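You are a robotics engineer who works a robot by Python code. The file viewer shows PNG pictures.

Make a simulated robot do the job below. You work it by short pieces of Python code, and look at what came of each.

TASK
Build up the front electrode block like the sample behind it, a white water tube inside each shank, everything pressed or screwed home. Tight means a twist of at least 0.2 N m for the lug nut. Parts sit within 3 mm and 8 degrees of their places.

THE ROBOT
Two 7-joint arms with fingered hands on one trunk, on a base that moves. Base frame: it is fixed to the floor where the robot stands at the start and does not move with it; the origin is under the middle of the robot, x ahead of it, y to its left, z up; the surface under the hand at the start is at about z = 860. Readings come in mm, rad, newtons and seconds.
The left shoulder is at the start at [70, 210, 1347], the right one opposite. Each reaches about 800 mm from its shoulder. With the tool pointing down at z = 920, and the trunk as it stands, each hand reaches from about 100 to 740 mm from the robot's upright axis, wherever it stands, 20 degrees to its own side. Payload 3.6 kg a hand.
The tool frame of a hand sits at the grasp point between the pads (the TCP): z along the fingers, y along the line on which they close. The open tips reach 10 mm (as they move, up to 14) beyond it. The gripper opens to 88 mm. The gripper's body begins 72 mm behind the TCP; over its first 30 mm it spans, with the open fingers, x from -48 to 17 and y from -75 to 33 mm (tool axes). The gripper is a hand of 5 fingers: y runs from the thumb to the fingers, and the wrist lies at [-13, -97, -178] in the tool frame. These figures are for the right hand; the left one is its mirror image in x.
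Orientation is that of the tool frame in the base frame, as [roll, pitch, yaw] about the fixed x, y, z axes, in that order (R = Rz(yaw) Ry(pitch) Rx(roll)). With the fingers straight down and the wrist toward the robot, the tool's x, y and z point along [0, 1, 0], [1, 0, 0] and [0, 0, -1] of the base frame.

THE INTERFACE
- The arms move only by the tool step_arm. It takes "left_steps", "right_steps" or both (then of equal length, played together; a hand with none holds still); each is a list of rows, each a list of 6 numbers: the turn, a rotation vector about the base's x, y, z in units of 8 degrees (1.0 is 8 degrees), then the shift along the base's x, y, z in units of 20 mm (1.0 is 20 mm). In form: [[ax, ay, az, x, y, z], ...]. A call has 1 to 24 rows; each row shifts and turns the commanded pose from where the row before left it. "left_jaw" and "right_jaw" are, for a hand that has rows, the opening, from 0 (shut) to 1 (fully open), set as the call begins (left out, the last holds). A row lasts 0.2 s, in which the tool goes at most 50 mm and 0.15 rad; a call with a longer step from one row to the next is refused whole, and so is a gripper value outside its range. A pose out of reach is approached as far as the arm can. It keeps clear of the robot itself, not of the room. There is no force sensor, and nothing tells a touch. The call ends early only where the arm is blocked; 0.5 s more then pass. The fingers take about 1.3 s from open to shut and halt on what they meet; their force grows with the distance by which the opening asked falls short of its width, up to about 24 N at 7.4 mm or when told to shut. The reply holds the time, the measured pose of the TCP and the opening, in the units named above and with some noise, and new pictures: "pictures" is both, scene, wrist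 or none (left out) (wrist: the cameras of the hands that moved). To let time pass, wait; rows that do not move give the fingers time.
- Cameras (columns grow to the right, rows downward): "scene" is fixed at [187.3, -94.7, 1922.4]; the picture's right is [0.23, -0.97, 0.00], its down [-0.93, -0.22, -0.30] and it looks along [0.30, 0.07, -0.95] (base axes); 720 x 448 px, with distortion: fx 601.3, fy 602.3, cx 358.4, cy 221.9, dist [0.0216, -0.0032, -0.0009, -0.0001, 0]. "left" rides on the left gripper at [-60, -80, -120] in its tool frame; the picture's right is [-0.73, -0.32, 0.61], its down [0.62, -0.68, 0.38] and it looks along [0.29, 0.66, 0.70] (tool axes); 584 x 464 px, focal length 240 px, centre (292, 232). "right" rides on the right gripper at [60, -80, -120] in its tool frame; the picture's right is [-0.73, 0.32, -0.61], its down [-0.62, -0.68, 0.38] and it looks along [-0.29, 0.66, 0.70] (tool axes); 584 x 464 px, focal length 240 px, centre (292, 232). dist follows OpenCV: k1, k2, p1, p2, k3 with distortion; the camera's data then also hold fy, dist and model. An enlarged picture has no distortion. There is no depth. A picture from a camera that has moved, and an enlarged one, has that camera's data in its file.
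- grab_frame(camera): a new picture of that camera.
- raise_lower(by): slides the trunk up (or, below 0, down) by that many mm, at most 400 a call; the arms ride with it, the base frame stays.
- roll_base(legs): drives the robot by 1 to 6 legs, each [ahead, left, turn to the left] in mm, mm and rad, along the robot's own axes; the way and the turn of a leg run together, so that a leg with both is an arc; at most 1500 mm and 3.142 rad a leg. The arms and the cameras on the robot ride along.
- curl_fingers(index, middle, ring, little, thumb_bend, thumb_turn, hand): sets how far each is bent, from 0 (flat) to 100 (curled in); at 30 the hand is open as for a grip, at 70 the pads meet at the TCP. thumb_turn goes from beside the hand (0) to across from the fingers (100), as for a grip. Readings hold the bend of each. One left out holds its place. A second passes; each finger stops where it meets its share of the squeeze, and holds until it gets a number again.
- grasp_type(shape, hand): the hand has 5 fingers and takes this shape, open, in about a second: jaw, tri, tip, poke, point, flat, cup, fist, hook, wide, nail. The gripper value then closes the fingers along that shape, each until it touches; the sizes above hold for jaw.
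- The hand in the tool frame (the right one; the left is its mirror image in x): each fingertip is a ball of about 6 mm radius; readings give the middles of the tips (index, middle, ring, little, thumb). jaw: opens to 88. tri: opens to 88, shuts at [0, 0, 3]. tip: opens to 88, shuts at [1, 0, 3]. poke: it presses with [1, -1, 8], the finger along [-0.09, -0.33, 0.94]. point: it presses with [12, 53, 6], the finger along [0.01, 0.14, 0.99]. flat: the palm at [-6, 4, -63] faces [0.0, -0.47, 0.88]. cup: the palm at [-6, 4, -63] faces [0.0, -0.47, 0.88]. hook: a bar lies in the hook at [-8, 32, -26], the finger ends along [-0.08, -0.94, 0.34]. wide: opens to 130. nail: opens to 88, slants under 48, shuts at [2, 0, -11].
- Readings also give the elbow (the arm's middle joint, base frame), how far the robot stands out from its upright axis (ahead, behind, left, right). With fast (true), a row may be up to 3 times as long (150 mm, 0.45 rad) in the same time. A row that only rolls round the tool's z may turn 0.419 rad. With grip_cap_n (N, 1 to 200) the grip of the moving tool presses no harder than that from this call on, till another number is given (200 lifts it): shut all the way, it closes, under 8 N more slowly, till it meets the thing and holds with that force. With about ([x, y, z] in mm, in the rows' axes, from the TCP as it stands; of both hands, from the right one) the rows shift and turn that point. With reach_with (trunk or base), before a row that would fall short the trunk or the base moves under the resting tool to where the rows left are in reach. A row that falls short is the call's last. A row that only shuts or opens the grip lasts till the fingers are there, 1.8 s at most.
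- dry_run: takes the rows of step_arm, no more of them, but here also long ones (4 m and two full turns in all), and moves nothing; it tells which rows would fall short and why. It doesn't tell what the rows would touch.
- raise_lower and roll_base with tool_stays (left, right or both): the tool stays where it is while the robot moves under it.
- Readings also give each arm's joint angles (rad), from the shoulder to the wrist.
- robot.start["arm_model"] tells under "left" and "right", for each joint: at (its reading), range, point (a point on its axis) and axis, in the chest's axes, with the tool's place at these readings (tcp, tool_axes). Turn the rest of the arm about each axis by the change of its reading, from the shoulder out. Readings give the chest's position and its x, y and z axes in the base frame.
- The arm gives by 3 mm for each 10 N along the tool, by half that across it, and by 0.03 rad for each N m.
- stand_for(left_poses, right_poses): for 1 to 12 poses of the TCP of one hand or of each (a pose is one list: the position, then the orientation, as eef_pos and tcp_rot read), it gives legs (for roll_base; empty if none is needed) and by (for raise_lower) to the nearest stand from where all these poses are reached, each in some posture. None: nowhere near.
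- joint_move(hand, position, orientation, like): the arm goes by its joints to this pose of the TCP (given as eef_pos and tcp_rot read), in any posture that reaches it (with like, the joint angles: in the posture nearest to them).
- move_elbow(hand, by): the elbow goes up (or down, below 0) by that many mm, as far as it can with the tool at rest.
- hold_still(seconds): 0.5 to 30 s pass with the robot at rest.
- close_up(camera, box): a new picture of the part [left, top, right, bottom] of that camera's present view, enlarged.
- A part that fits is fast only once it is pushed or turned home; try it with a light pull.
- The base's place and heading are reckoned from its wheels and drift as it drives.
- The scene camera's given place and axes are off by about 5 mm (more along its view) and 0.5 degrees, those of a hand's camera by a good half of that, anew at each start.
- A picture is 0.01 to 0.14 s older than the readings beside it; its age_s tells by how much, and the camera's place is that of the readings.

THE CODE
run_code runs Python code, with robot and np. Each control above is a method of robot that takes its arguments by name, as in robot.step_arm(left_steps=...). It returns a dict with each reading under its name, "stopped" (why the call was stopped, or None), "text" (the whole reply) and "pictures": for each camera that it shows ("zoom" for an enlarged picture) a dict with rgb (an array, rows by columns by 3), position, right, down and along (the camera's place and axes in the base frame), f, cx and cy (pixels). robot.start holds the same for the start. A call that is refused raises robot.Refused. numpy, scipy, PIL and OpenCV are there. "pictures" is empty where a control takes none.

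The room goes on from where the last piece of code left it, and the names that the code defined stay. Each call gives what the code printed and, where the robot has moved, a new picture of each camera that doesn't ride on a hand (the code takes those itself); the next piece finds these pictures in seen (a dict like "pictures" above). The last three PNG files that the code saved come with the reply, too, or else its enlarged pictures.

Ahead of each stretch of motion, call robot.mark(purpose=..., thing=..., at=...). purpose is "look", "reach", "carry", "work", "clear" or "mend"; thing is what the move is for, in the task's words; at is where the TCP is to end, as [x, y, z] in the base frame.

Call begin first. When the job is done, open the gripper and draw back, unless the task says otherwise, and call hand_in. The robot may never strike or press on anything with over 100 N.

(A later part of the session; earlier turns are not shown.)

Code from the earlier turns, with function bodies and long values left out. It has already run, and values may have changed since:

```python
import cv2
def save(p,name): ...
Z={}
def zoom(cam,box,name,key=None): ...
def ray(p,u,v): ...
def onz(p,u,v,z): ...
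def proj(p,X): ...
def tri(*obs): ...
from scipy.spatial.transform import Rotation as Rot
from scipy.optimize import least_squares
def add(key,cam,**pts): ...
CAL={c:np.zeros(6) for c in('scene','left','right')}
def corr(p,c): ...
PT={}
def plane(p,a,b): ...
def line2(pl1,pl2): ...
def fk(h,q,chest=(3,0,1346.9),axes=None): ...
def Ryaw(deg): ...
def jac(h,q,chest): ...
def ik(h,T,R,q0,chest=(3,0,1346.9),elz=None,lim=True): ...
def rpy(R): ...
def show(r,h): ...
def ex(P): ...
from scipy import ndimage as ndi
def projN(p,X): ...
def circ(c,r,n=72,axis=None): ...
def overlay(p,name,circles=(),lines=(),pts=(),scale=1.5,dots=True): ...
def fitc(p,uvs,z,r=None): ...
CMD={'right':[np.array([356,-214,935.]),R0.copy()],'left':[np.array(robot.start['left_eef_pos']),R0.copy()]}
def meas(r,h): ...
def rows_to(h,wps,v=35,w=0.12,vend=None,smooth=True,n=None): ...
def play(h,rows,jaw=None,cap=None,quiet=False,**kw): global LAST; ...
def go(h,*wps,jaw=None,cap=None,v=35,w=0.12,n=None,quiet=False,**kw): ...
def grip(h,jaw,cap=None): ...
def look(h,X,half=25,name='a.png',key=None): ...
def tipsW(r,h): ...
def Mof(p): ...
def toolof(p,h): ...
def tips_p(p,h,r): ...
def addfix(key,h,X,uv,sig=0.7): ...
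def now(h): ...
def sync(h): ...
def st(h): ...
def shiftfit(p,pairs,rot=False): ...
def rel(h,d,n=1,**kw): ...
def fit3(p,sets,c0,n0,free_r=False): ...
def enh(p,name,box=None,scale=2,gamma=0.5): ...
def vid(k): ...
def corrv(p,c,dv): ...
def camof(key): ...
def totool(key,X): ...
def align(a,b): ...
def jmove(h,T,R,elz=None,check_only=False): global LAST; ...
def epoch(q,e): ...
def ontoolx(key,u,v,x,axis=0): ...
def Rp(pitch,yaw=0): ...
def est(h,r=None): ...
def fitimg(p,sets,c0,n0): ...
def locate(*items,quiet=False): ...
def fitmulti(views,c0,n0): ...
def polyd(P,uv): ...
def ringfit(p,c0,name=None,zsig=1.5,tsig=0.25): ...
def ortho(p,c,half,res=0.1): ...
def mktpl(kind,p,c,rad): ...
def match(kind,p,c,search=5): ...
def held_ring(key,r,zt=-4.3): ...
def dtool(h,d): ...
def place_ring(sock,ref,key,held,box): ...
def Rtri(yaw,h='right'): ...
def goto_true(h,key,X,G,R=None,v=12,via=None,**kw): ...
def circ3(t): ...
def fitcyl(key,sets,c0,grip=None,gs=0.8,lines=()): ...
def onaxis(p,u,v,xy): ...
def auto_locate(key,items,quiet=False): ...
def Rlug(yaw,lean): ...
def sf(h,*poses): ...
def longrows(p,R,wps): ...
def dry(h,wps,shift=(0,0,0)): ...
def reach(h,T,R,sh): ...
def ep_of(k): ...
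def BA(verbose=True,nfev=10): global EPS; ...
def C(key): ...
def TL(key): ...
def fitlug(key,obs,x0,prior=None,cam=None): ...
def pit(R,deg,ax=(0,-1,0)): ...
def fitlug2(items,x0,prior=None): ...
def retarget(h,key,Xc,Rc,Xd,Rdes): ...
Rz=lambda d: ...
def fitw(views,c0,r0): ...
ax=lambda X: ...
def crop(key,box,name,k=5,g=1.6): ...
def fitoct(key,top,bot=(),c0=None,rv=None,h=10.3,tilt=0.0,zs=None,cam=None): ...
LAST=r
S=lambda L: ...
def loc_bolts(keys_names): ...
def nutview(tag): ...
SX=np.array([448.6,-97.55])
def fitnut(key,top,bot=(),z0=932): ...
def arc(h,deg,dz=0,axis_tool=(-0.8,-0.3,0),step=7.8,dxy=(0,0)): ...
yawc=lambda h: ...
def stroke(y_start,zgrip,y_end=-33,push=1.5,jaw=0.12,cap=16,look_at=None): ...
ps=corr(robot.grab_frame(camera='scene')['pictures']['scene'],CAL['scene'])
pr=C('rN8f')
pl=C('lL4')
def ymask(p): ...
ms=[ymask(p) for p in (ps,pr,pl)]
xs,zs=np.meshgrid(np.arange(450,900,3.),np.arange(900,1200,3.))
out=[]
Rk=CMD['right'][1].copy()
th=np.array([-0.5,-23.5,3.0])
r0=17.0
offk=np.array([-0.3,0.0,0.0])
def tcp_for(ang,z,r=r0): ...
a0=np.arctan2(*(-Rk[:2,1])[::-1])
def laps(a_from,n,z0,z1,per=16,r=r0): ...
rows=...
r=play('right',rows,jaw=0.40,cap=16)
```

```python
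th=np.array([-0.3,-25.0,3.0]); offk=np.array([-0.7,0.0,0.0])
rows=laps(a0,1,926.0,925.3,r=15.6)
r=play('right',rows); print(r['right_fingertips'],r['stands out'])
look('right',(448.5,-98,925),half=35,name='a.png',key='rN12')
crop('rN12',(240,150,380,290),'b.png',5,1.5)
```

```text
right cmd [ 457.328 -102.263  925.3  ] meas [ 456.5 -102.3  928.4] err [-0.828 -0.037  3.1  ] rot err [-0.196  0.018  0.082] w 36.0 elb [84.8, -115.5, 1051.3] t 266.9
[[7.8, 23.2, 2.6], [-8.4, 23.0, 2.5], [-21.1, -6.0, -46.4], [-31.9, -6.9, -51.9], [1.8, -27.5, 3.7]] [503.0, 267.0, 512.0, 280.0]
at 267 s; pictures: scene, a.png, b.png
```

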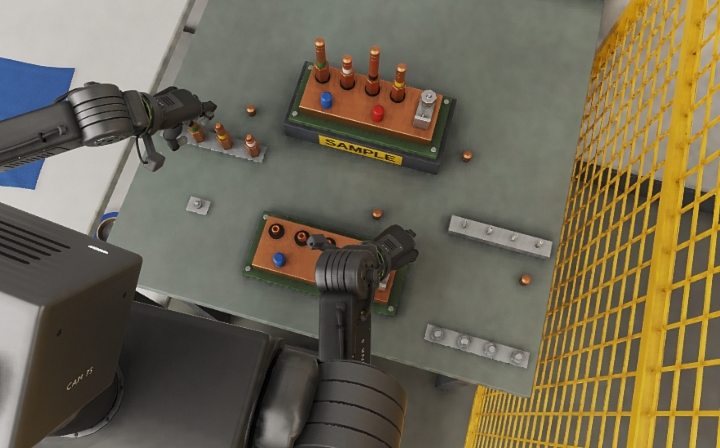

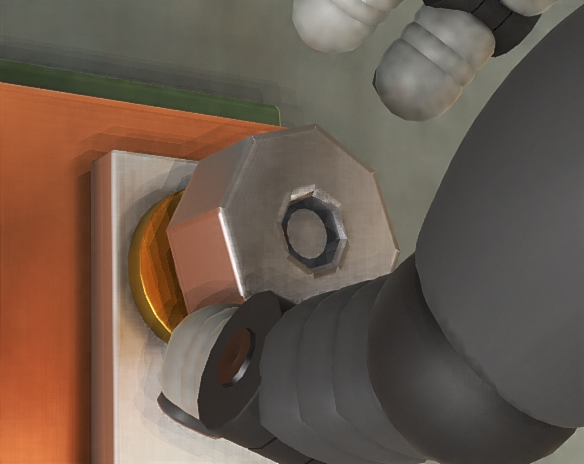

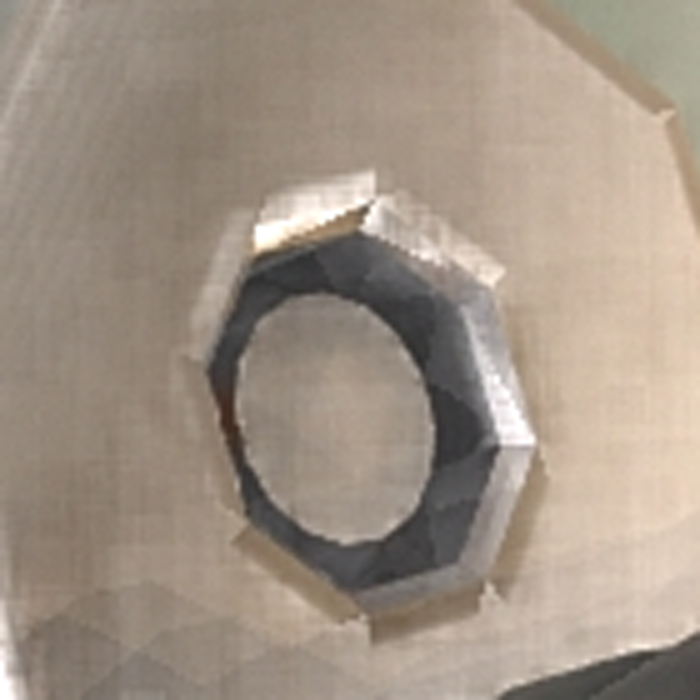

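```python
rows=laps(a0,2,925.3,924.0,per=12,r=13.3)
r=play('right',rows); print(r['right_fingertips'],r['stands out'])
look('right',(448.5,-98,925),half=35,name='a.png',key='rN13')
crop('rN13',(240,150,380,290),'b.png',5,1.5)
```

```text
right cmd [ 459.257 -103.515  924.   ] meas [ 456.9 -102.3  925.4] err [-2.357  1.215  1.4  ] rot err [-0.196  0.018  0.082] w 37.7 elb [84.3, -108.2, 1050.0] t 272.3
[[7.8, 23.2, 2.6], [-8.4, 23.0, 2.5], [-21.1, -6.0, -46.4], [-31.9, -6.9, -51.9], [-0.5, -28.6, 2.6]] [502.0, 267.0, 512.0, 275.0]
at 272 s; pictures: scene, a.png, b.png
```

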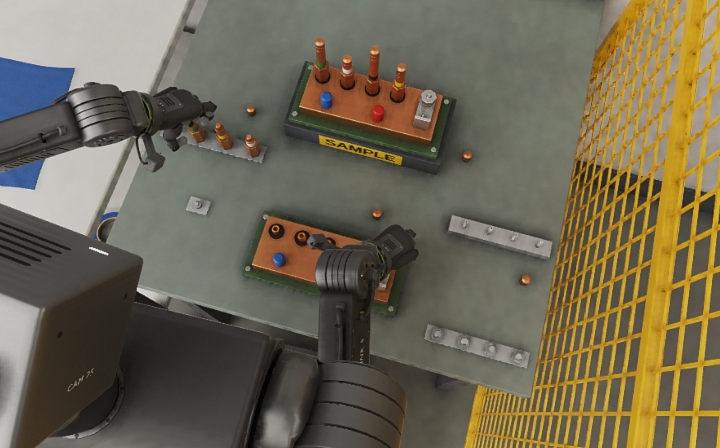

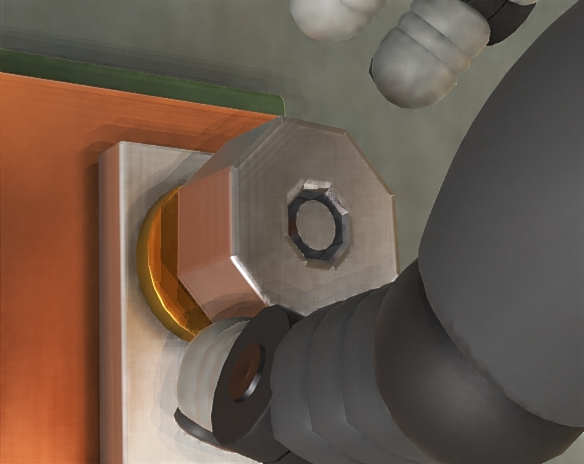

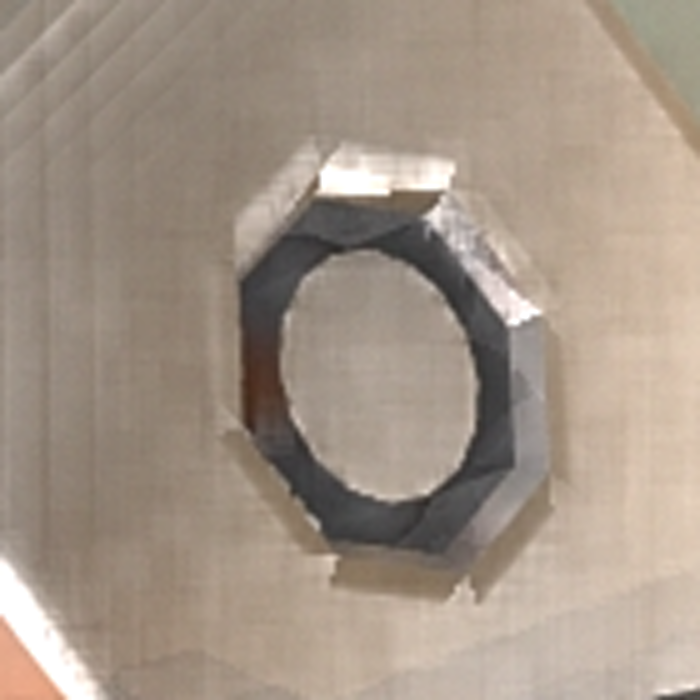

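```python
rows=laps(a0,4,924.0,923.5,per=12,r=13.3)
r=play('right',rows); print(r['right_fingertips'],r['stands out'])
look('right',(448.5,-98,925),half=35,name='a.png',key='rN14')
crop('rN14',(240,150,380,290),'b.png',5,1.5)
```

```text
right cmd [ 459.257 -103.515  923.5  ] meas [ 458.6 -103.6  925.2] err [-0.657 -0.085  1.7  ] rot err [-0.196  0.018  0.082] w 39.1 elb [85.5, -105.3, 1054.6] t 283.1
[[7.8, 23.2, 2.6], [-8.4, 23.0, 2.5], [-21.1, -6.0, -46.4], [-31.9, -6.9, -51.9], [1.1, -29.4, 2.8]] [502.0, 267.0, 512.0, 270.0]
at 283 s; pictures: scene, a.png, b.png
```

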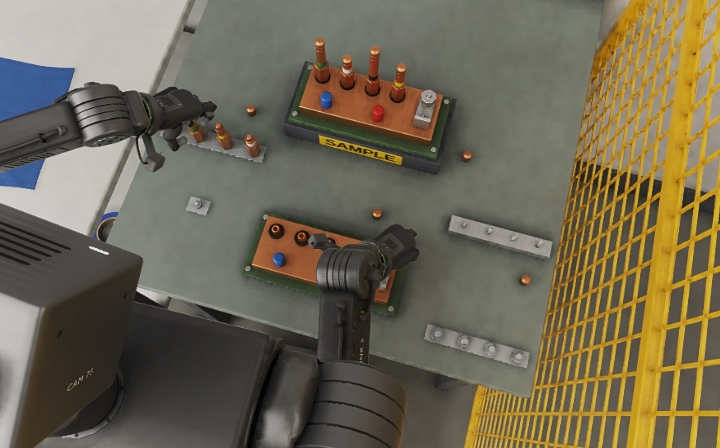

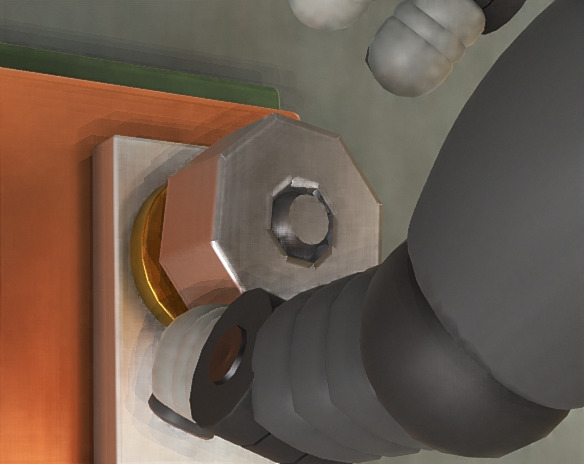

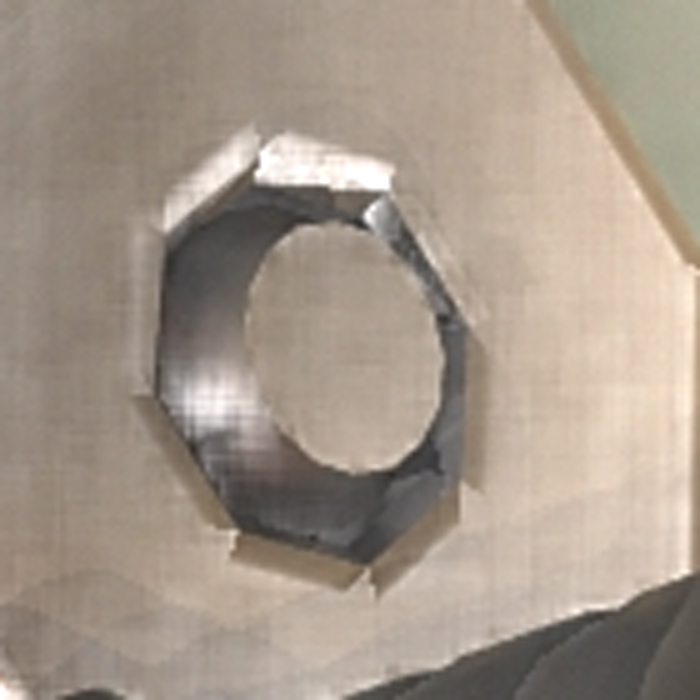

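```python
rows=laps(a0,2,923.5,923.2,per=12,r=13.3)
r=play('right',rows); print(r['right_fingertips'],r['stands out'])
look('right',(448.5,-98,925),half=35,name='a.png',key='rN15')
crop('rN15',(235,150,375,290),'b.png',5,1.5)
look('right',PT['s4'],half=18,name='c.png',key='rN15b'); auto_locate('rN15b',[('boss','s4')])
```

```text
right cmd [ 459.257 -103.515  923.2  ] meas [ 459.4 -103.6  927. ] err [ 0.143 -0.085  3.8  ] rot err [-0.227 -0.03   0.084] w 38.3 elb [84.6, -103.6, 1049.7] t 288.5
[[7.8, 23.2, 2.6], [-8.4, 23.0, 2.5], [-21.1, -6.0, -46.4], [-31.9, -6.9, -51.9], [0.2, -28.5, 2.4]] [502.0, 267.0, 512.0, 269.0]
view shift [-0.322 -1.809  0.51 ] max res 0.2 TCP [ 457.925 -104.989  926.937]
at 288 s; pictures: scene, a.png, b.png, c.png
```

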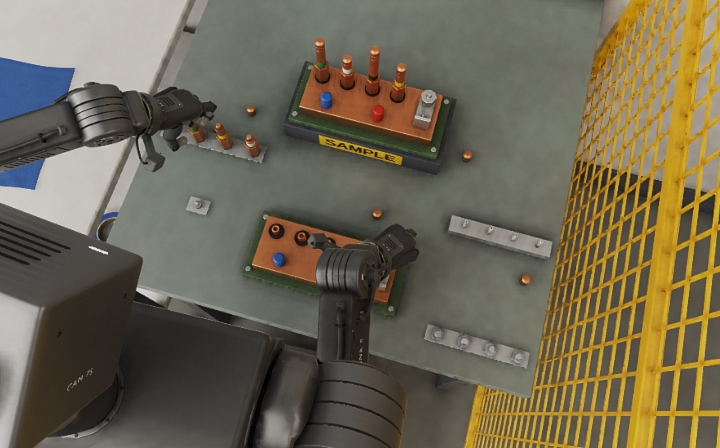

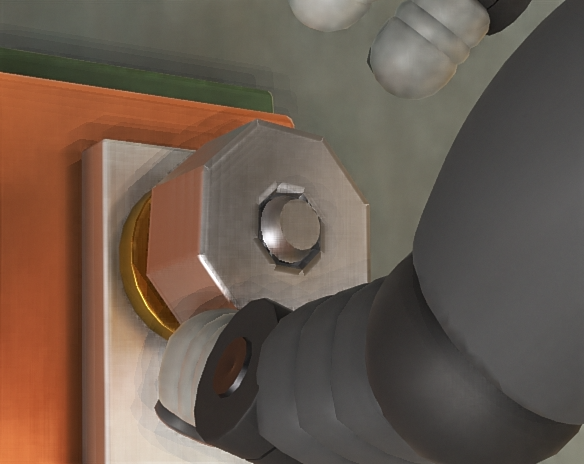

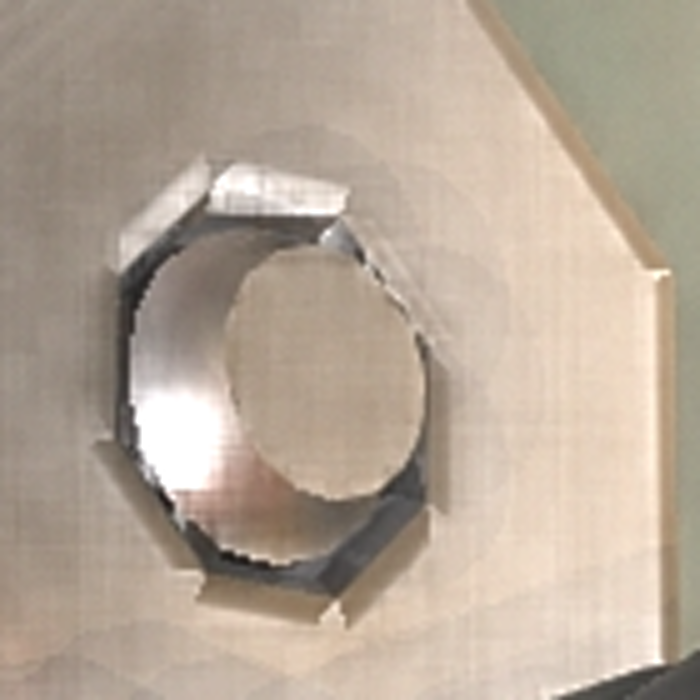

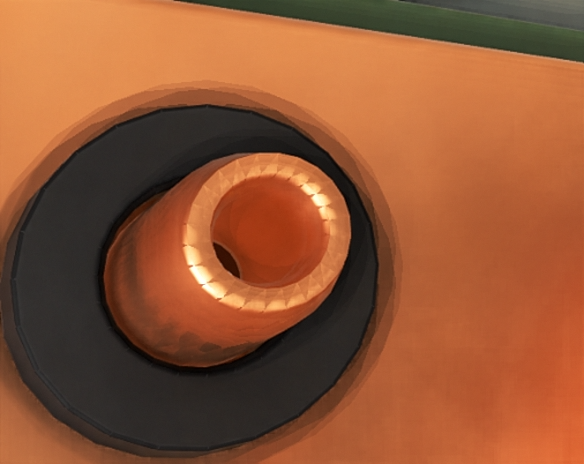

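```python
o15=fitnut('rN15',[(258,120),(324,139),(370,204),(199,255),(203,166),(234,310)],[(153,190),(147,274),(204,146)],z0=927); print(o15, (o15[1]+22.5)%45)
print(CMD['right'][0],yawc('right'))
overlay(C('rN15'),'a.png',pts=[o15[0]+13.56*np.array([np.cos(a),np.sin(a),0]) for a in np.radians(o15[1]+45*np.arange(8))])
```

```text
(array([448.629, -97.581, 927.141]), np.float64(11.78550822893418), np.float64(12.537387044394714)) 34.28550822893418
[ 459.257 -103.515  923.2  ] -32.999999999999986
at 288 s; pictures: a.png
```

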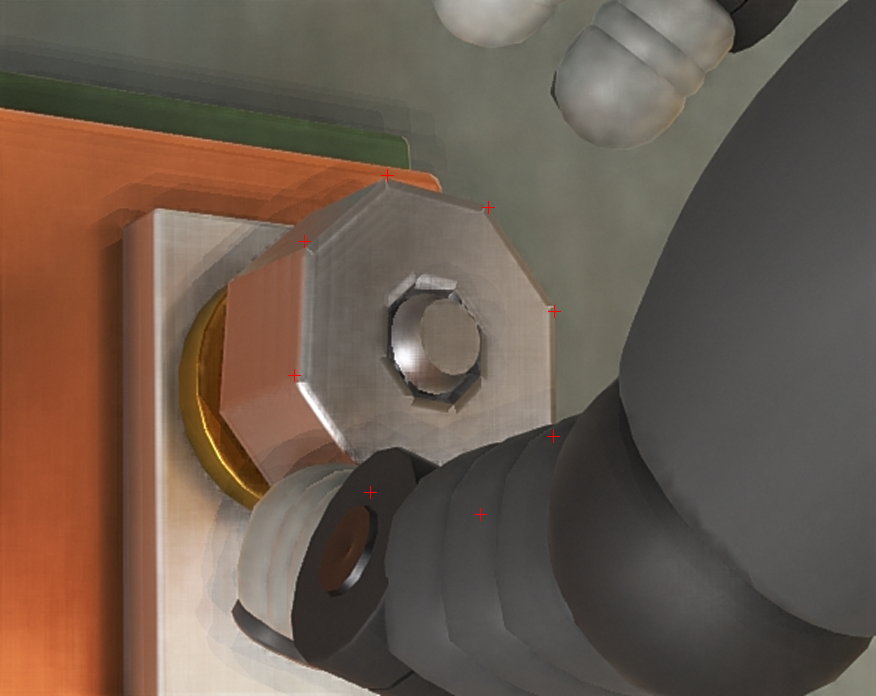

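```python
rows=rows_to('right',[np.array([449.4,-97.5,923.8])],n=2)+arc('right',72,dz=-0.2,step=8.2)
r=play('right',rows); print(r['stands out'])
look('right',(448.5,-98,925),half=35,name='a.png',key='rN16')
r=grip('right',0.0,200)
look('right',(448.5,-98,925),half=35,name='b.png',key='rN17')
r=play('right',arc('right',-35,dz=0,step=6)); print(r['right_fingertips'],r['stands out'])
look('right',(448.5,-98,925),half=35,name='c.png',key='rN18')
```

```text
right cmd [448.443 -97.196 923.6  ] meas [448.  -98.  926.9] err [-0.443 -0.804  3.3  ] rot err [ 0.002 -0.189 -0.124] w 32.8 elb [132.7, -331.7, 1149.4] t 291.5
[503.0, 267.0, 511.0, 519.0]
right cmd [448.443 -97.196 923.6  ] meas [447.5 -97.7 926.4] err [-0.943 -0.504  2.8  ] rot err [-0.016  0.016 -0.131] w 16.3 elb [134.6, -331.0, 1145.0] t 293.2
  tips [[6.3, 15.2, 2.9], [-6.8, 16.7, 2.6], [-20.4, -5.7, -52.1], [-30.4, -5.6, -57.4], [0.3, -14.8, 2.0]]
right cmd [448.957 -97.188 923.6  ] meas [447.7 -97.7 926.1] err [-1.257 -0.512  2.5  ] rot err [ 0.183 -0.194 -0.187] w 15.4 elb [75.3, -224.0, 1083.8] t 295.1
[[9.7, 13.0, 3.1], [-9.8, 13.4, 1.9], [-21.4, -4.1, -54.5], [-30.9, -5.4, -58.9], [0.9, -14.6, 1.9]] [502.0, 267.0, 511.0, 404.0]
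at 295 s; pictures: scene, a.png, b.png, c.png
```

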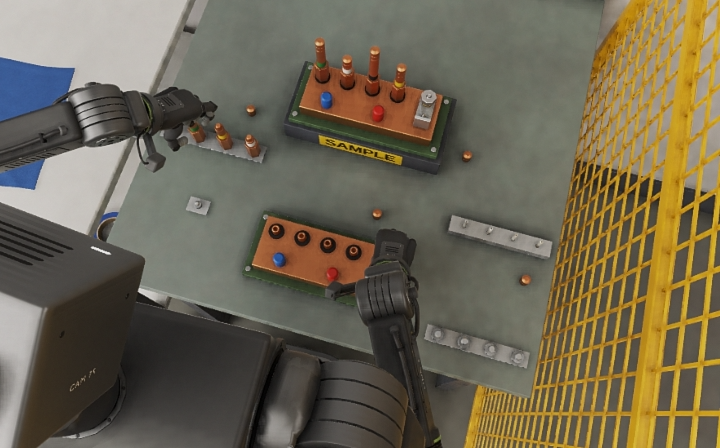

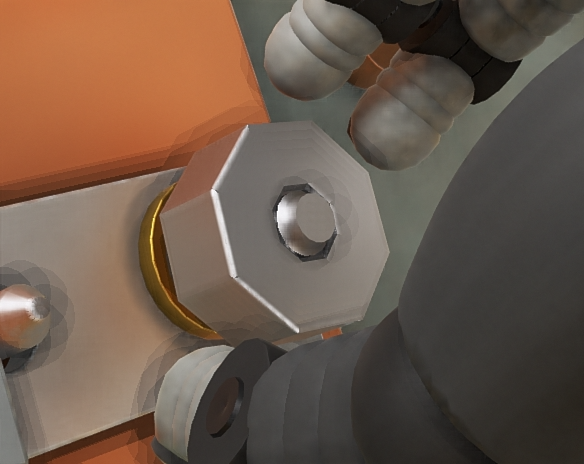

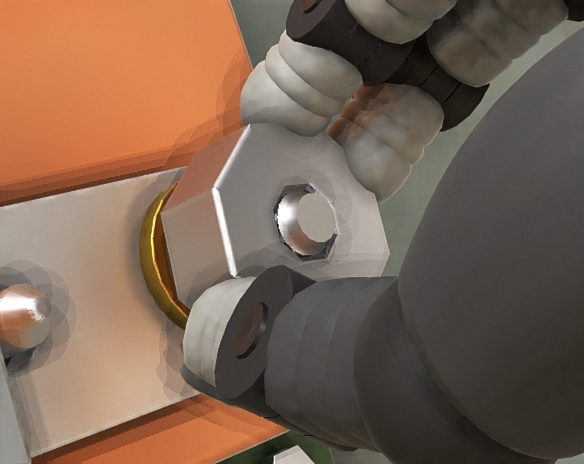

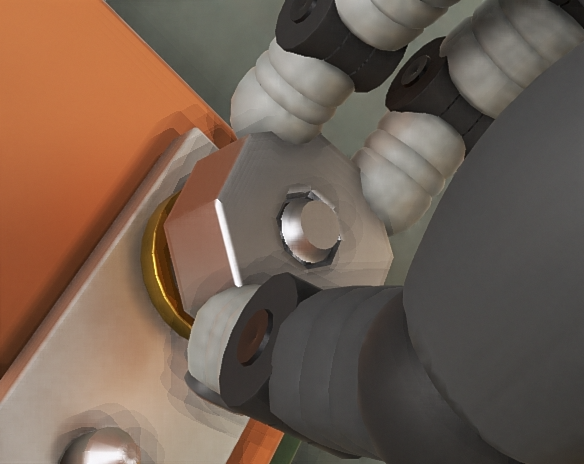

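```python
r=play('right',arc('right',-39,dz=0,step=7)); print(r['right_fingertips'],r['stands out'])
look('right',(448.5,-98,925),half=35,name='a.png',key='rN19')
crop('rN19',(240,150,380,290),'b.png',5,1.5)
```

```text
right cmd [449.417 -97.524 923.6  ] meas [447.7 -96.9 926.8] err [-1.717  0.624  3.2  ] rot err [ 0.068 -0.299  0.195] w 14.6 elb [71.2, -96.5, 1056.8] t 296.8
[[9.9, 13.1, 2.8], [-8.6, 13.7, 2.3], [-21.4, -4.1, -54.5], [-30.9, -5.4, -58.9], [-1.6, -15.1, 2.5]] [502.0, 267.0, 512.0, 267.0]
at 297 s; pictures: scene, a.png, b.png
```

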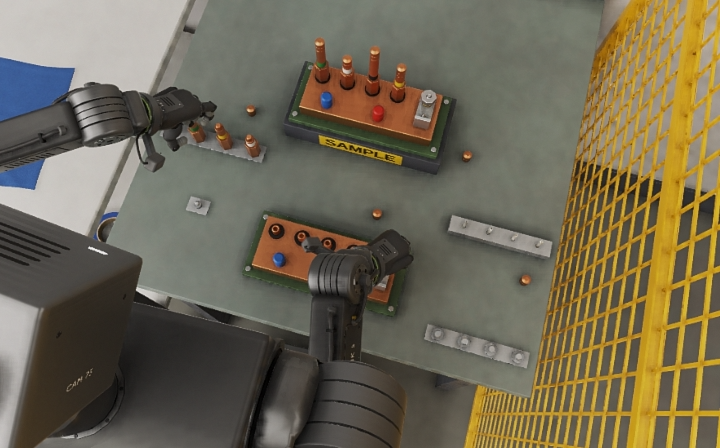

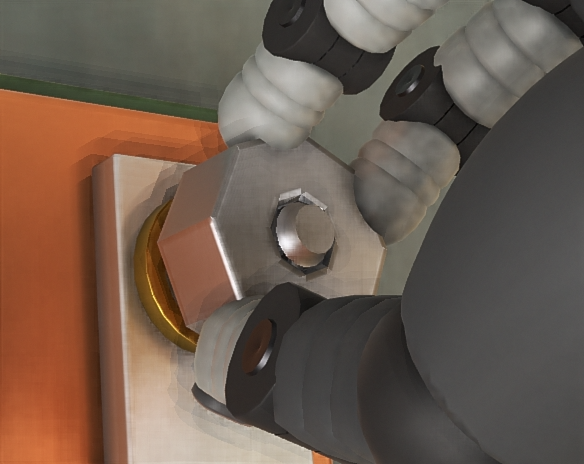

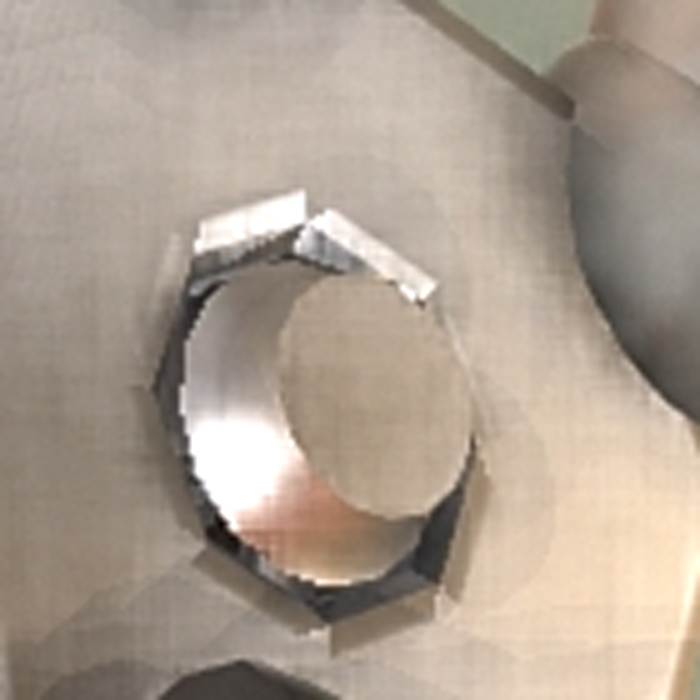

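```python
def nutyaw(key,top,bot=()):
    o=fitoct(key,top,bot,c0=np.array([*SX,926.9]),rv=13.56,h=11.3,zs=0.2); R=TL(key)[1]; hy=np.degrees(np.arctan2(R[1,1],R[0,1]))
    fl=(o[1]+22.5)%45; print(key,'flat',round(fl,1),'hand',round(hy,1),'flat-hand',round((fl-hy+22.5)%45-22.5,1),'tool',totool(key,o[0]),round(o[4],1)); return fl
nutyaw('rN16',[(246,125),(310,120),(369,173),(390,252),(362,320),(297,332),(233,278),(211,192)],[(192,153),(160,216),(179,301)])
nutyaw('rN18',[(245,133),(392,256),(237,288),(215,200)],[(193,162),(164,228),(186,313)])
nutyaw('rN19',[(306,137),(235,145),(210,218),(238,300),(386,245)],[(183,174),(158,246),(187,325)])
```

```text
rN16 flat 36.6 hand 39.0 flat-hand -2.4 tool [ 0.613  0.265 -0.81 ] 1.5
rN18 flat 3.6 hand 3.7 flat-hand -0.1 tool [ 0.732  0.711 -1.351] 1.6
rN19 flat 15.1 hand -34.8 flat-hand 4.9 tool [ 0.865  0.242 -2.256] 5.0
at 297 s; pictures: none, as the robot has not moved
```

```python
rows=rows_to('right',[CMD['right'][0]+[0,0,-0.3]],n=1)+arc('right',56-yawc('right'),dz=-0.4,step=8.2,dxy=(0.5,0))
r=play('right',rows,jaw=0.36); print(r['stands out'])
look('right',(448.5,-98,925),half=35,name='a.png',key='rN20')
r=grip('right',0.0,200)
r=play('right',arc('right',-30,dz=0,step=6)); print(r['right_fingertips'],r['stands out'])
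look('right',(448.5,-98,925),half=35,name='b.png',key='rN21')
```

```text
right cmd [448.718 -97.31  922.9  ] meas [447.4 -94.3 926. ] err [-1.318  3.01   3.1  ] rot err [ 0.107 -0.006 -0.225] w 33.2 elb [170.1, -358.3, 1178.1] t 301.8
[503.0, 267.0, 511.0, 546.0]
right cmd [448.718 -97.31  922.9  ] meas [447.2 -94.2 925.9] err [-1.518  3.11   3.   ] rot err [-0.02   0.011 -0.114] w 20.4 elb [168.2, -357.3, 1175.7] t 303.0
  tips [[7.4, 13.2, 2.2], [-6.4, 15.5, 3.4], [-21.7, -6.7, -48.1], [-31.0, -7.2, -53.2], [0.4, -16.7, 1.9]]
right cmd [449.132 -97.156 922.9  ] meas [448.7 -95.5 926.7] err [-0.432  1.656  3.8  ] rot err [0.143 0.095 0.092] w 15.3 elb [110.5, -300.3, 1123.4] t 304.6
[[7.4, 13.2, 2.2], [-7.1, 15.3, 2.8], [-20.7, -4.9, -55.0], [-31.1, -5.9, -58.4], [-2.9, -16.8, 1.8]] [502.0, 267.0, 511.0, 487.0]
at 305 s; pictures: scene, a.png, b.png
```

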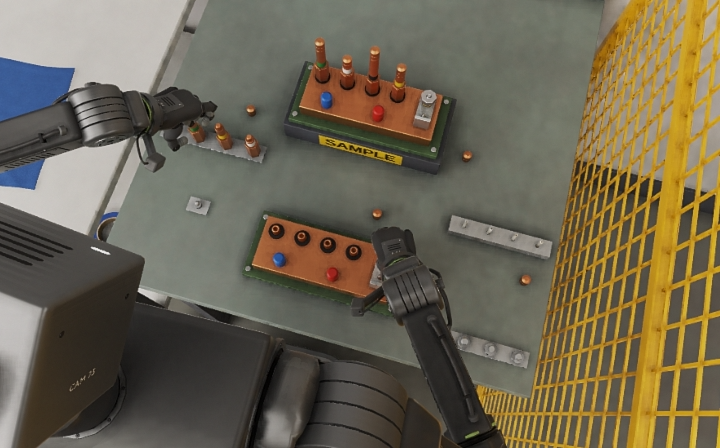

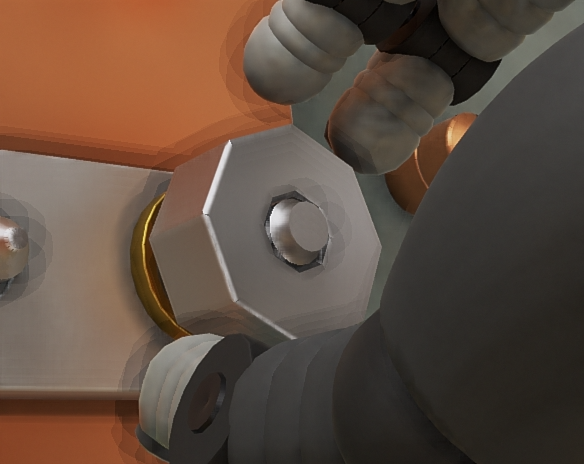

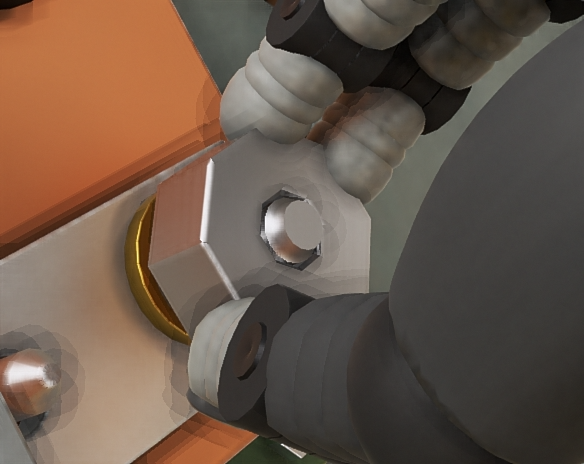

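```python
nutyaw('rN20',[(229,141),(291,125),(354,169),(381,245),(362,320),(231,302),(202,215)],[(175,170),(149,238)])
nutyaw('rN21',[(210,159),(200,243),(371,218),(255,129)],[(158,187),(148,265)])
```

```text
rN20 flat 15.9 hand 55.8 flat-hand 5.1 tool [-1.067 -0.58  -1.571] 1.8
rN21 flat 1.0 hand 26.0 flat-hand 20.0 tool [-0.441 -1.624 -2.341] 5.0
at 305 s; pictures: none, as the robot has not moved
```

```python
def rz_err():
    T,R=now('right'); return np.degrees(Rot.from_matrix(R@CMD['right'][1].T).as_rotvec())
print(rz_err(),LAST['right_width'],LAST['right_bend'])
r=play('right',arc('right',-20,dz=0,step=5)); print(r['right_fingertips'],r['right_bend'],rz_err())
look('right',(448.5,-98,925),half=35,name='a.png',key='rN22')
```

```text
[ 0.244  0.032 -0.01 ] 15.3 [64.0, 62.0, 100.0, 100.0, 60.0, 100.0]
right cmd [449.428 -97.18  922.9  ] meas [448.8 -96.5 927. ] err [-0.628  0.68   4.1  ] rot err [-0.302  0.106  0.434] w 15.7 elb [80.0, -238.6, 1086.5] t 306.0
[[7.3, 13.6, 3.5], [-10.5, 12.2, 2.9], [-20.5, -3.9, -55.4], [-30.8, -5.1, -57.9], [-1.5, -16.5, 1.6]] [63.0, 64.0, 100.0, 100.0, 60.0, 100.0] [-0.27   0.018  0.378]
at 306 s; pictures: scene, a.png
```

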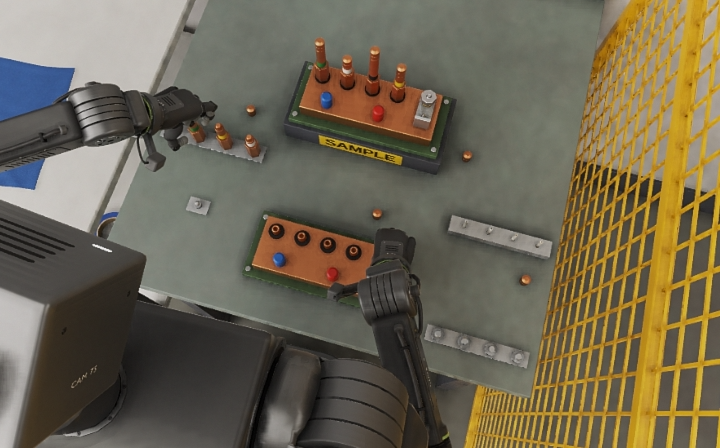

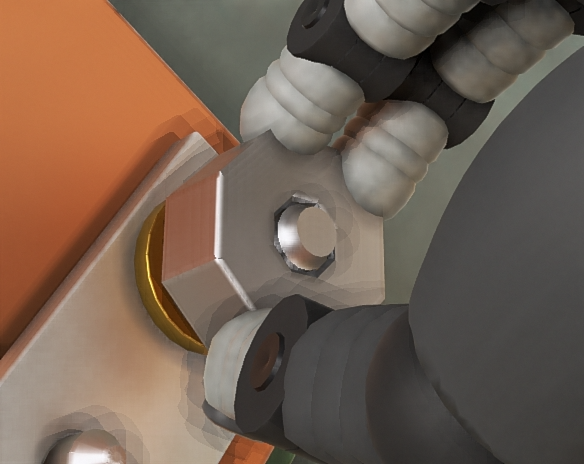

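```python
nutyaw('rN22',[(218,172),(215,259),(385,303),(271,129),(384,218)],[(165,200),(162,279)])
crop('rN22',(130,60,480,440),'a.png',2.5,1.4)
```

```text
rN22 flat 30.0 hand 6.4 flat-hand -21.3 tool [-0.025 -0.37  -0.879] 2.1
at 306 s; pictures: a.png
```

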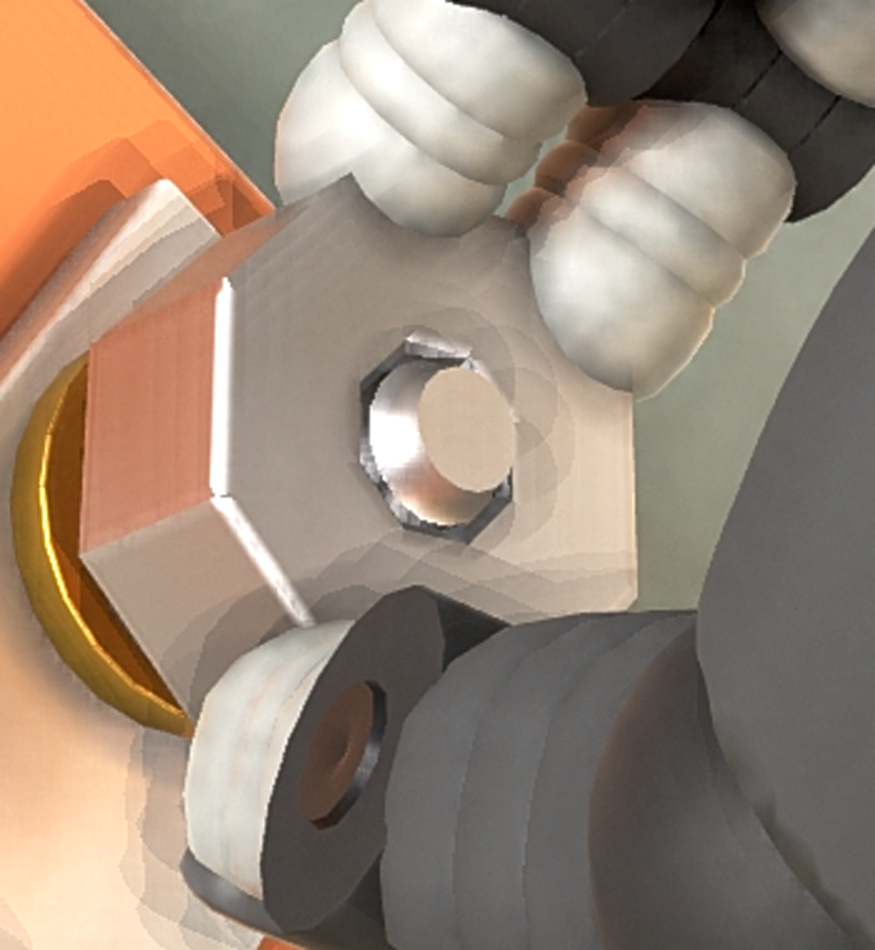

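```python
r=play('right',arc('right',-20,dz=-0.5,step=5)); print(r['right_fingertips'],r['right_bend'],rz_err())
look('right',(448.5,-98,925),half=35,name='a.png',key='rN23')
```

```text
right cmd [449.698 -97.304 922.4  ] meas [ 447.3 -102.1  925.2] err [-2.398 -4.796  2.8  ] rot err [-0.08  -0.074 -0.011] w 15.2 elb [70.2, -169.1, 1067.0] t 307.5
[[0.3, 15.5, 2.8], [-8.8, 9.7, 0.5], [-20.5, -3.9, -55.4], [-30.8, -5.1, -57.9], [-4.0, -13.7, 1.5]] [61.0, 69.0, 100.0, 100.0, 61.0, 100.0] [-0.068  0.025  0.095]
at 307 s; pictures: scene, a.png
```

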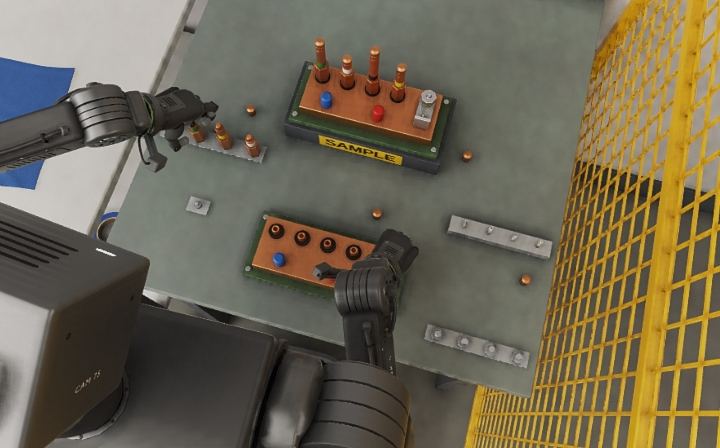

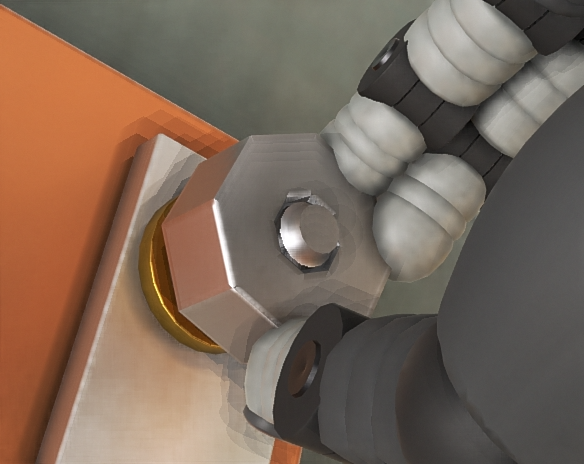

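```python
nutyaw('rN23',[(246,135),(213,200),(232,287),(316,134),(372,320)],[(195,165),(162,230),(181,314)])
print(LAST['text'])
```

```text
rN23 flat 30.5 hand -13.9 flat-hand -0.6 tool [ 4.405  0.449 -0.946] 4.0
time_s: 307.5
left_eef_pos: [560.2, 249.8, 1012.5]
left_tcp_rot: [3.141, 0.001, 1.047]
left_width: 31.3
left_shape: nail
left_bend: [65.0, 93.0, 95.0, 96.0, 45.0, 100.0]
left_fingertips: [[-1.1, 21.6, -9.1], [7.3, -3.0, -38.8], [20.8, -6.0, -46.1], [31.2, -7.0, -52.2], [-1.0, -23.0, -10.9]]
left_joint angles: [0.6, 0.909, -0.983, 2.124, 0.653, -1.08, 0.572]
left_elbow: [306.5, 546.5, 1187.5]
right_eef_pos: [447.3, -102.1, 925.2]
right_tcp_rot: [3.11, 0.041, 1.325]
right_width: 15.2
right_shape: tri
right_bend: [61.0, 69.0, 100.0, 100.0, 61.0, 100.0]
right_fingertips: [[0.3, 15.5, 2.8], [-8.8, 9.7, 0.5], [-20.5, -3.9, -55.4], [-30.8, -5.1, -57.9], [-4.0, -13.7, 1.5]]
right_joint angles: [-0.456, 0.248, -0.213, 2.293, -0.272, -1.239, 0.579]
right_elbow: [70.2, -169.1, 1067.0]
right joints allow a turn about the tool's z of: [0.524, -5.061]
trunk travel left (down, up): [-883.0, 57.0]
robot x, y, heading: [107.8, 110.4, -0.007]
stands out: [502.0, 267.0, 509.0, 343.0]
chest position: [107.9, 108.0, 1346.7]
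chest axes: [[1.0, -0.0022, -0.0008], [0.0022, 1.0, 0.0018], [0.0008, -0.0018, 1.0]]
at 307 s; pictures: none, as the robot has not moved
```

```python
PT['redtop']=np.array([PT['pR'][0],PT['pR'][1],929.]); PT['bluetop']=np.array([PT['pB'][0],PT['pB'][1],929.])
def snap(h,names,boxes=None,half=22):
    p=corr(robot.grab_frame(camera=h)['pictures'][h],CAL[h]); out={}
    for n in names:
        if boxes: 
            if n not in boxes: continue
            b=boxes[n][0]
        else:
            u=proj(p,PT[n])
            if not(25<u[0]<559 and 25<u[1]<439) or (PT[n]-p['position'])@p['along']<20: continue
            l=int(np.clip(u[0]-49,0,584-98)); t=int(np.clip(u[1]-39,0,464-78)); b=[l,t,l+98,t+78]
        out[n]=(b,robot.close_up(camera=h,box=b)['pictures']['zoom'])
    return out
def dpose(h,A,B,use=None):
    """pose change of the hand from A to B: rotation (deg, base axes) and TCP shift"""
    obs=[]
    for n in A:
        if use and n not in use: continue
        a=cv2.cvtColor(np.asarray(A[n][1]['rgb']).astype(np.uint8),cv2.COLOR_RGB2GRAY); b=cv2.cvtColor(np.asarray(B[n][1]['rgb']).astype(np.uint8),cv2.COLOR_RGB2GRAY)
        p=corr(A[n][1],CAL[h]); u=proj(p,PT[n]); w=45
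        x,y=int(np.clip(u[0],w+1,583-w)),int(np.clip(u[1],w+1,463-w)); t=a[y-w:y+w,x-w:x+w]
        s=cv2.matchTemplate(b,t,cv2.TM_CCOEFF_NORMED); i,j=np.unravel_index(s.argmax(),s.shape)
        if s[i,j]<0.8 or i in(0,s.shape[0]-1) or j in (0,s.shape[1]-1): print('skip',n,s[i,j]); continue
        q=lambda m,c,r:0.5*(m-r)/(m-2*c+r)
        d=np.array([j+q(s[i,j-1],s[i,j],s[i,j+1])+w-x,i+q(s[i-1,j],s[i,j],s[i+1,j])+w-y]); obs.append((n,p,u,d))
    T,_=toolof(next(iter(A.values()))[1],h)
    def f(x):
        R=Rot.from_rotvec(x[:3]).as_matrix()
        return np.concatenate([proj(p,T+R.T@(PT[n]-T-x[3:]))-u-d for n,p,u,d in obs])
    s=least_squares(f,np.zeros(6),x_scale=[.001]*3+[1]*3,loss='soft_l1')
    sd=np.sqrt(np.diag(np.linalg.inv(s.jac.T@s.jac)))*max(0.3,np.sqrt((s.fun**2).sum()/max(1,len(s.fun)-6)))
    print('rot deg',np.degrees(s.x[:3]),'+-',np.degrees(sd[:3]),'shift',s.x[3:],'n',[o[0] for o in obs],'res',np.abs(s.fun).max().round(2)); return s.x
LMK=['s4','s3','s2','cap2','t1','t2','rp1','rp3','SbFR','cap3','redtop','Sred','ScFR','bFR','cFR']
A=snap('right',LMK)
Z['rN23f']=robot.grab_frame(camera='right')['pictures']['right']; overlay(C('rN23f'),'a.png',pts=[PT[k] for k in A]); print(list(A))
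```

```text
['s4', 's3', 'cap2', 't1', 't2', 'SbFR', 'cap3', 'redtop', 'ScFR', 'bFR', 'cFR']
at 307 s; pictures: a.png
```

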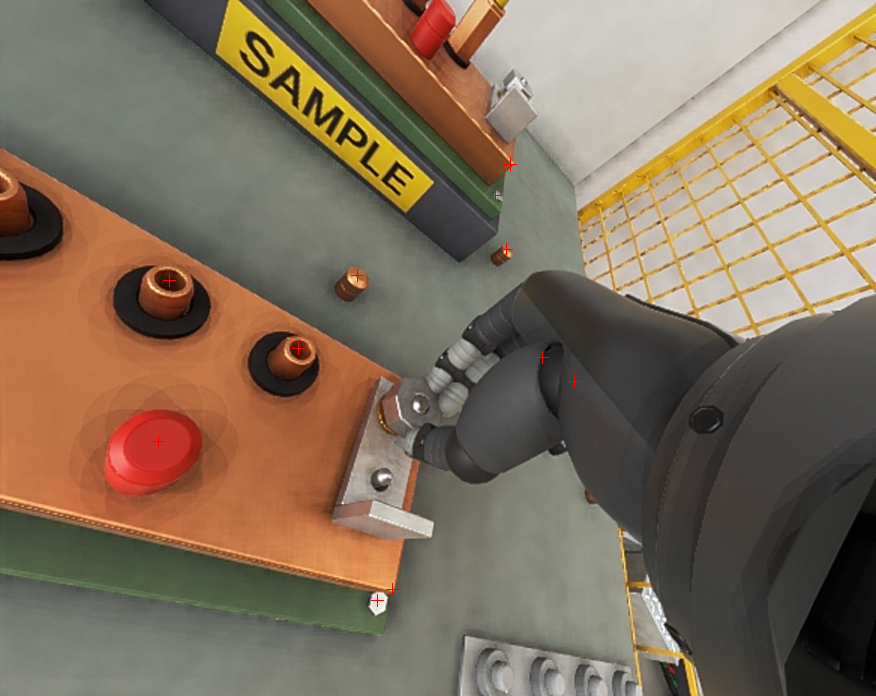

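```python
USE=['s4','s3','cap2','SbFR','cap3','ScFR','bFR','cFR']
r=grip('right',0.36,200)
B=snap('right',USE,boxes=A)
dpose('right',{k:A[k] for k in USE},B)
look('right',(448.5,-98,925),half=35,name='a.png',key='rN24')
```

```text
right cmd [449.698 -97.304 922.4  ] meas [449.  -96.8 927.1] err [-0.698  0.504  4.7  ] rot err [-0.053 -0.199 -0.178] w 32.8 elb [70.7, -168.3, 1066.3] t 309.8
  tips [[7.4, 22.1, 3.9], [-7.2, 21.4, 3.3], [-20.6, -6.3, -46.3], [-29.9, -7.0, -51.8], [0.1, -22.9, 2.0]]
rot deg [ 0.083 -0.399 -0.278] +- [0.088 0.042 0.031] shift [0.902 4.442 0.705] n ['s4', 's3', 'cap2', 'SbFR', 'cap3', 'ScFR', 'bFR', 'cFR'] res 2.34
at 310 s; pictures: scene, a.png
```

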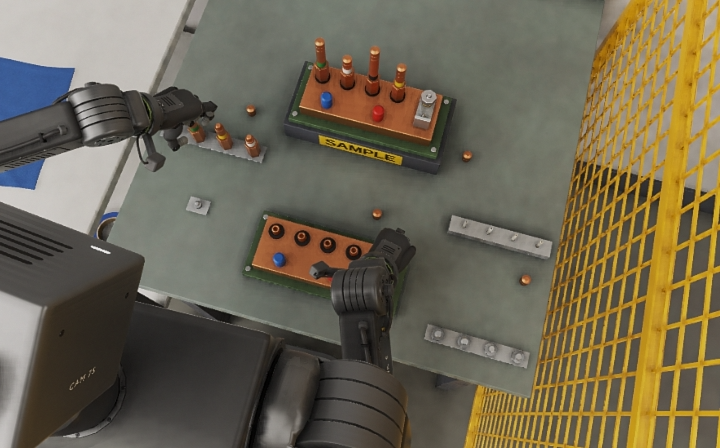

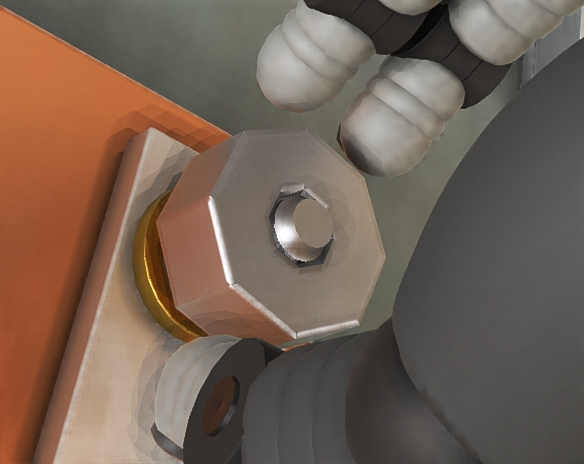

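```python
nutyaw('rN24',[(243,131),(208,197),(229,284),(307,128),(359,324),(294,337),(385,256)],[(191,159),(157,224),(176,308)])
r=rel('right',(0.3,0,-2.2),n=1)
r=grip('right',0.0,200)
r=play('right',arc('right',-20,dz=0,step=4)); print(r['right_fingertips'],r['right_bend'],rz_err())
look('right',(448.5,-98,925),half=35,name='a.png',key='rN25')
A=snap('right',['s4','s3','cap2','SbFR','cap3','ScFR','bFR','cFR','rp1','rp3'])
```

```text
rN24 flat 28.7 hand -14.0 flat-hand -2.3 tool [ 0.339 -0.601 -1.513] 1.7
right cmd [449.998 -97.304 920.2  ] meas [449.8 -96.4 924.3] err [-0.198  0.904  4.1  ] rot err [-0.011 -0.269 -0.119] w 32.8 elb [69.6, -171.4, 1066.5] t 310.4
right cmd [449.998 -97.304 920.2  ] meas [449.8 -96.4 923.8] err [-0.198  0.904  3.6  ] rot err [ 0.003 -0.213 -0.064] w 14.8 elb [68.9, -169.1, 1065.2] t 311.8
  tips [[9.7, 13.2, 2.8], [-8.2, 14.0, 2.7], [-21.4, -5.9, -50.3], [-29.5, -5.5, -55.7], [1.1, -16.6, 2.4]]
right cmd [450.209 -97.512 920.2  ] meas [449.4 -97.7 923.1] err [-0.809 -0.188  2.9  ] rot err [ 0.105 -0.25   0.11 ] w 13.4 elb [77.8, -102.1, 1054.6] t 313.6
[[7.9, 13.0, 3.1], [-5.1, 13.3, 3.0], [-21.5, -4.7, -55.2], [-30.4, -4.8, -59.7], [-3.3, -16.2, 1.7]] [63.0, 62.0, 100.0, 100.0, 60.0, 100.0] [ 0.176 -0.193  0.211]
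at 314 s; pictures: scene, a.png
```

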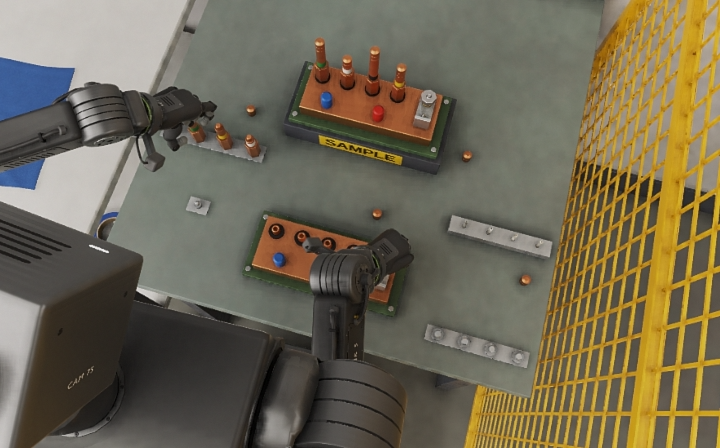

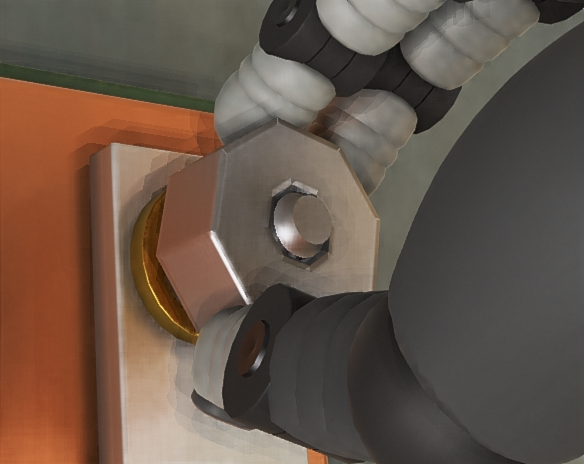

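```python
nutyaw('rN25',[(278,119),(221,149),(210,231),(340,148),(380,220),(247,304)],[(168,179),(157,256)])
Z['rN25f']=robot.grab_frame(camera='right')['pictures']['right']; overlay(C('rN25f'),'b.png',pts=[PT[k] for k in A]); print(list(A))
```

```text
rN25 flat 27.0 hand -33.8 flat-hand 15.8 tool [ 0.067 -1.414 -4.59 ] 5.1
['s4', 's3', 'cap2', 'SbFR', 'cap3', 'ScFR', 'bFR', 'cFR', 'rp1', 'rp3']
at 314 s; pictures: b.png
```

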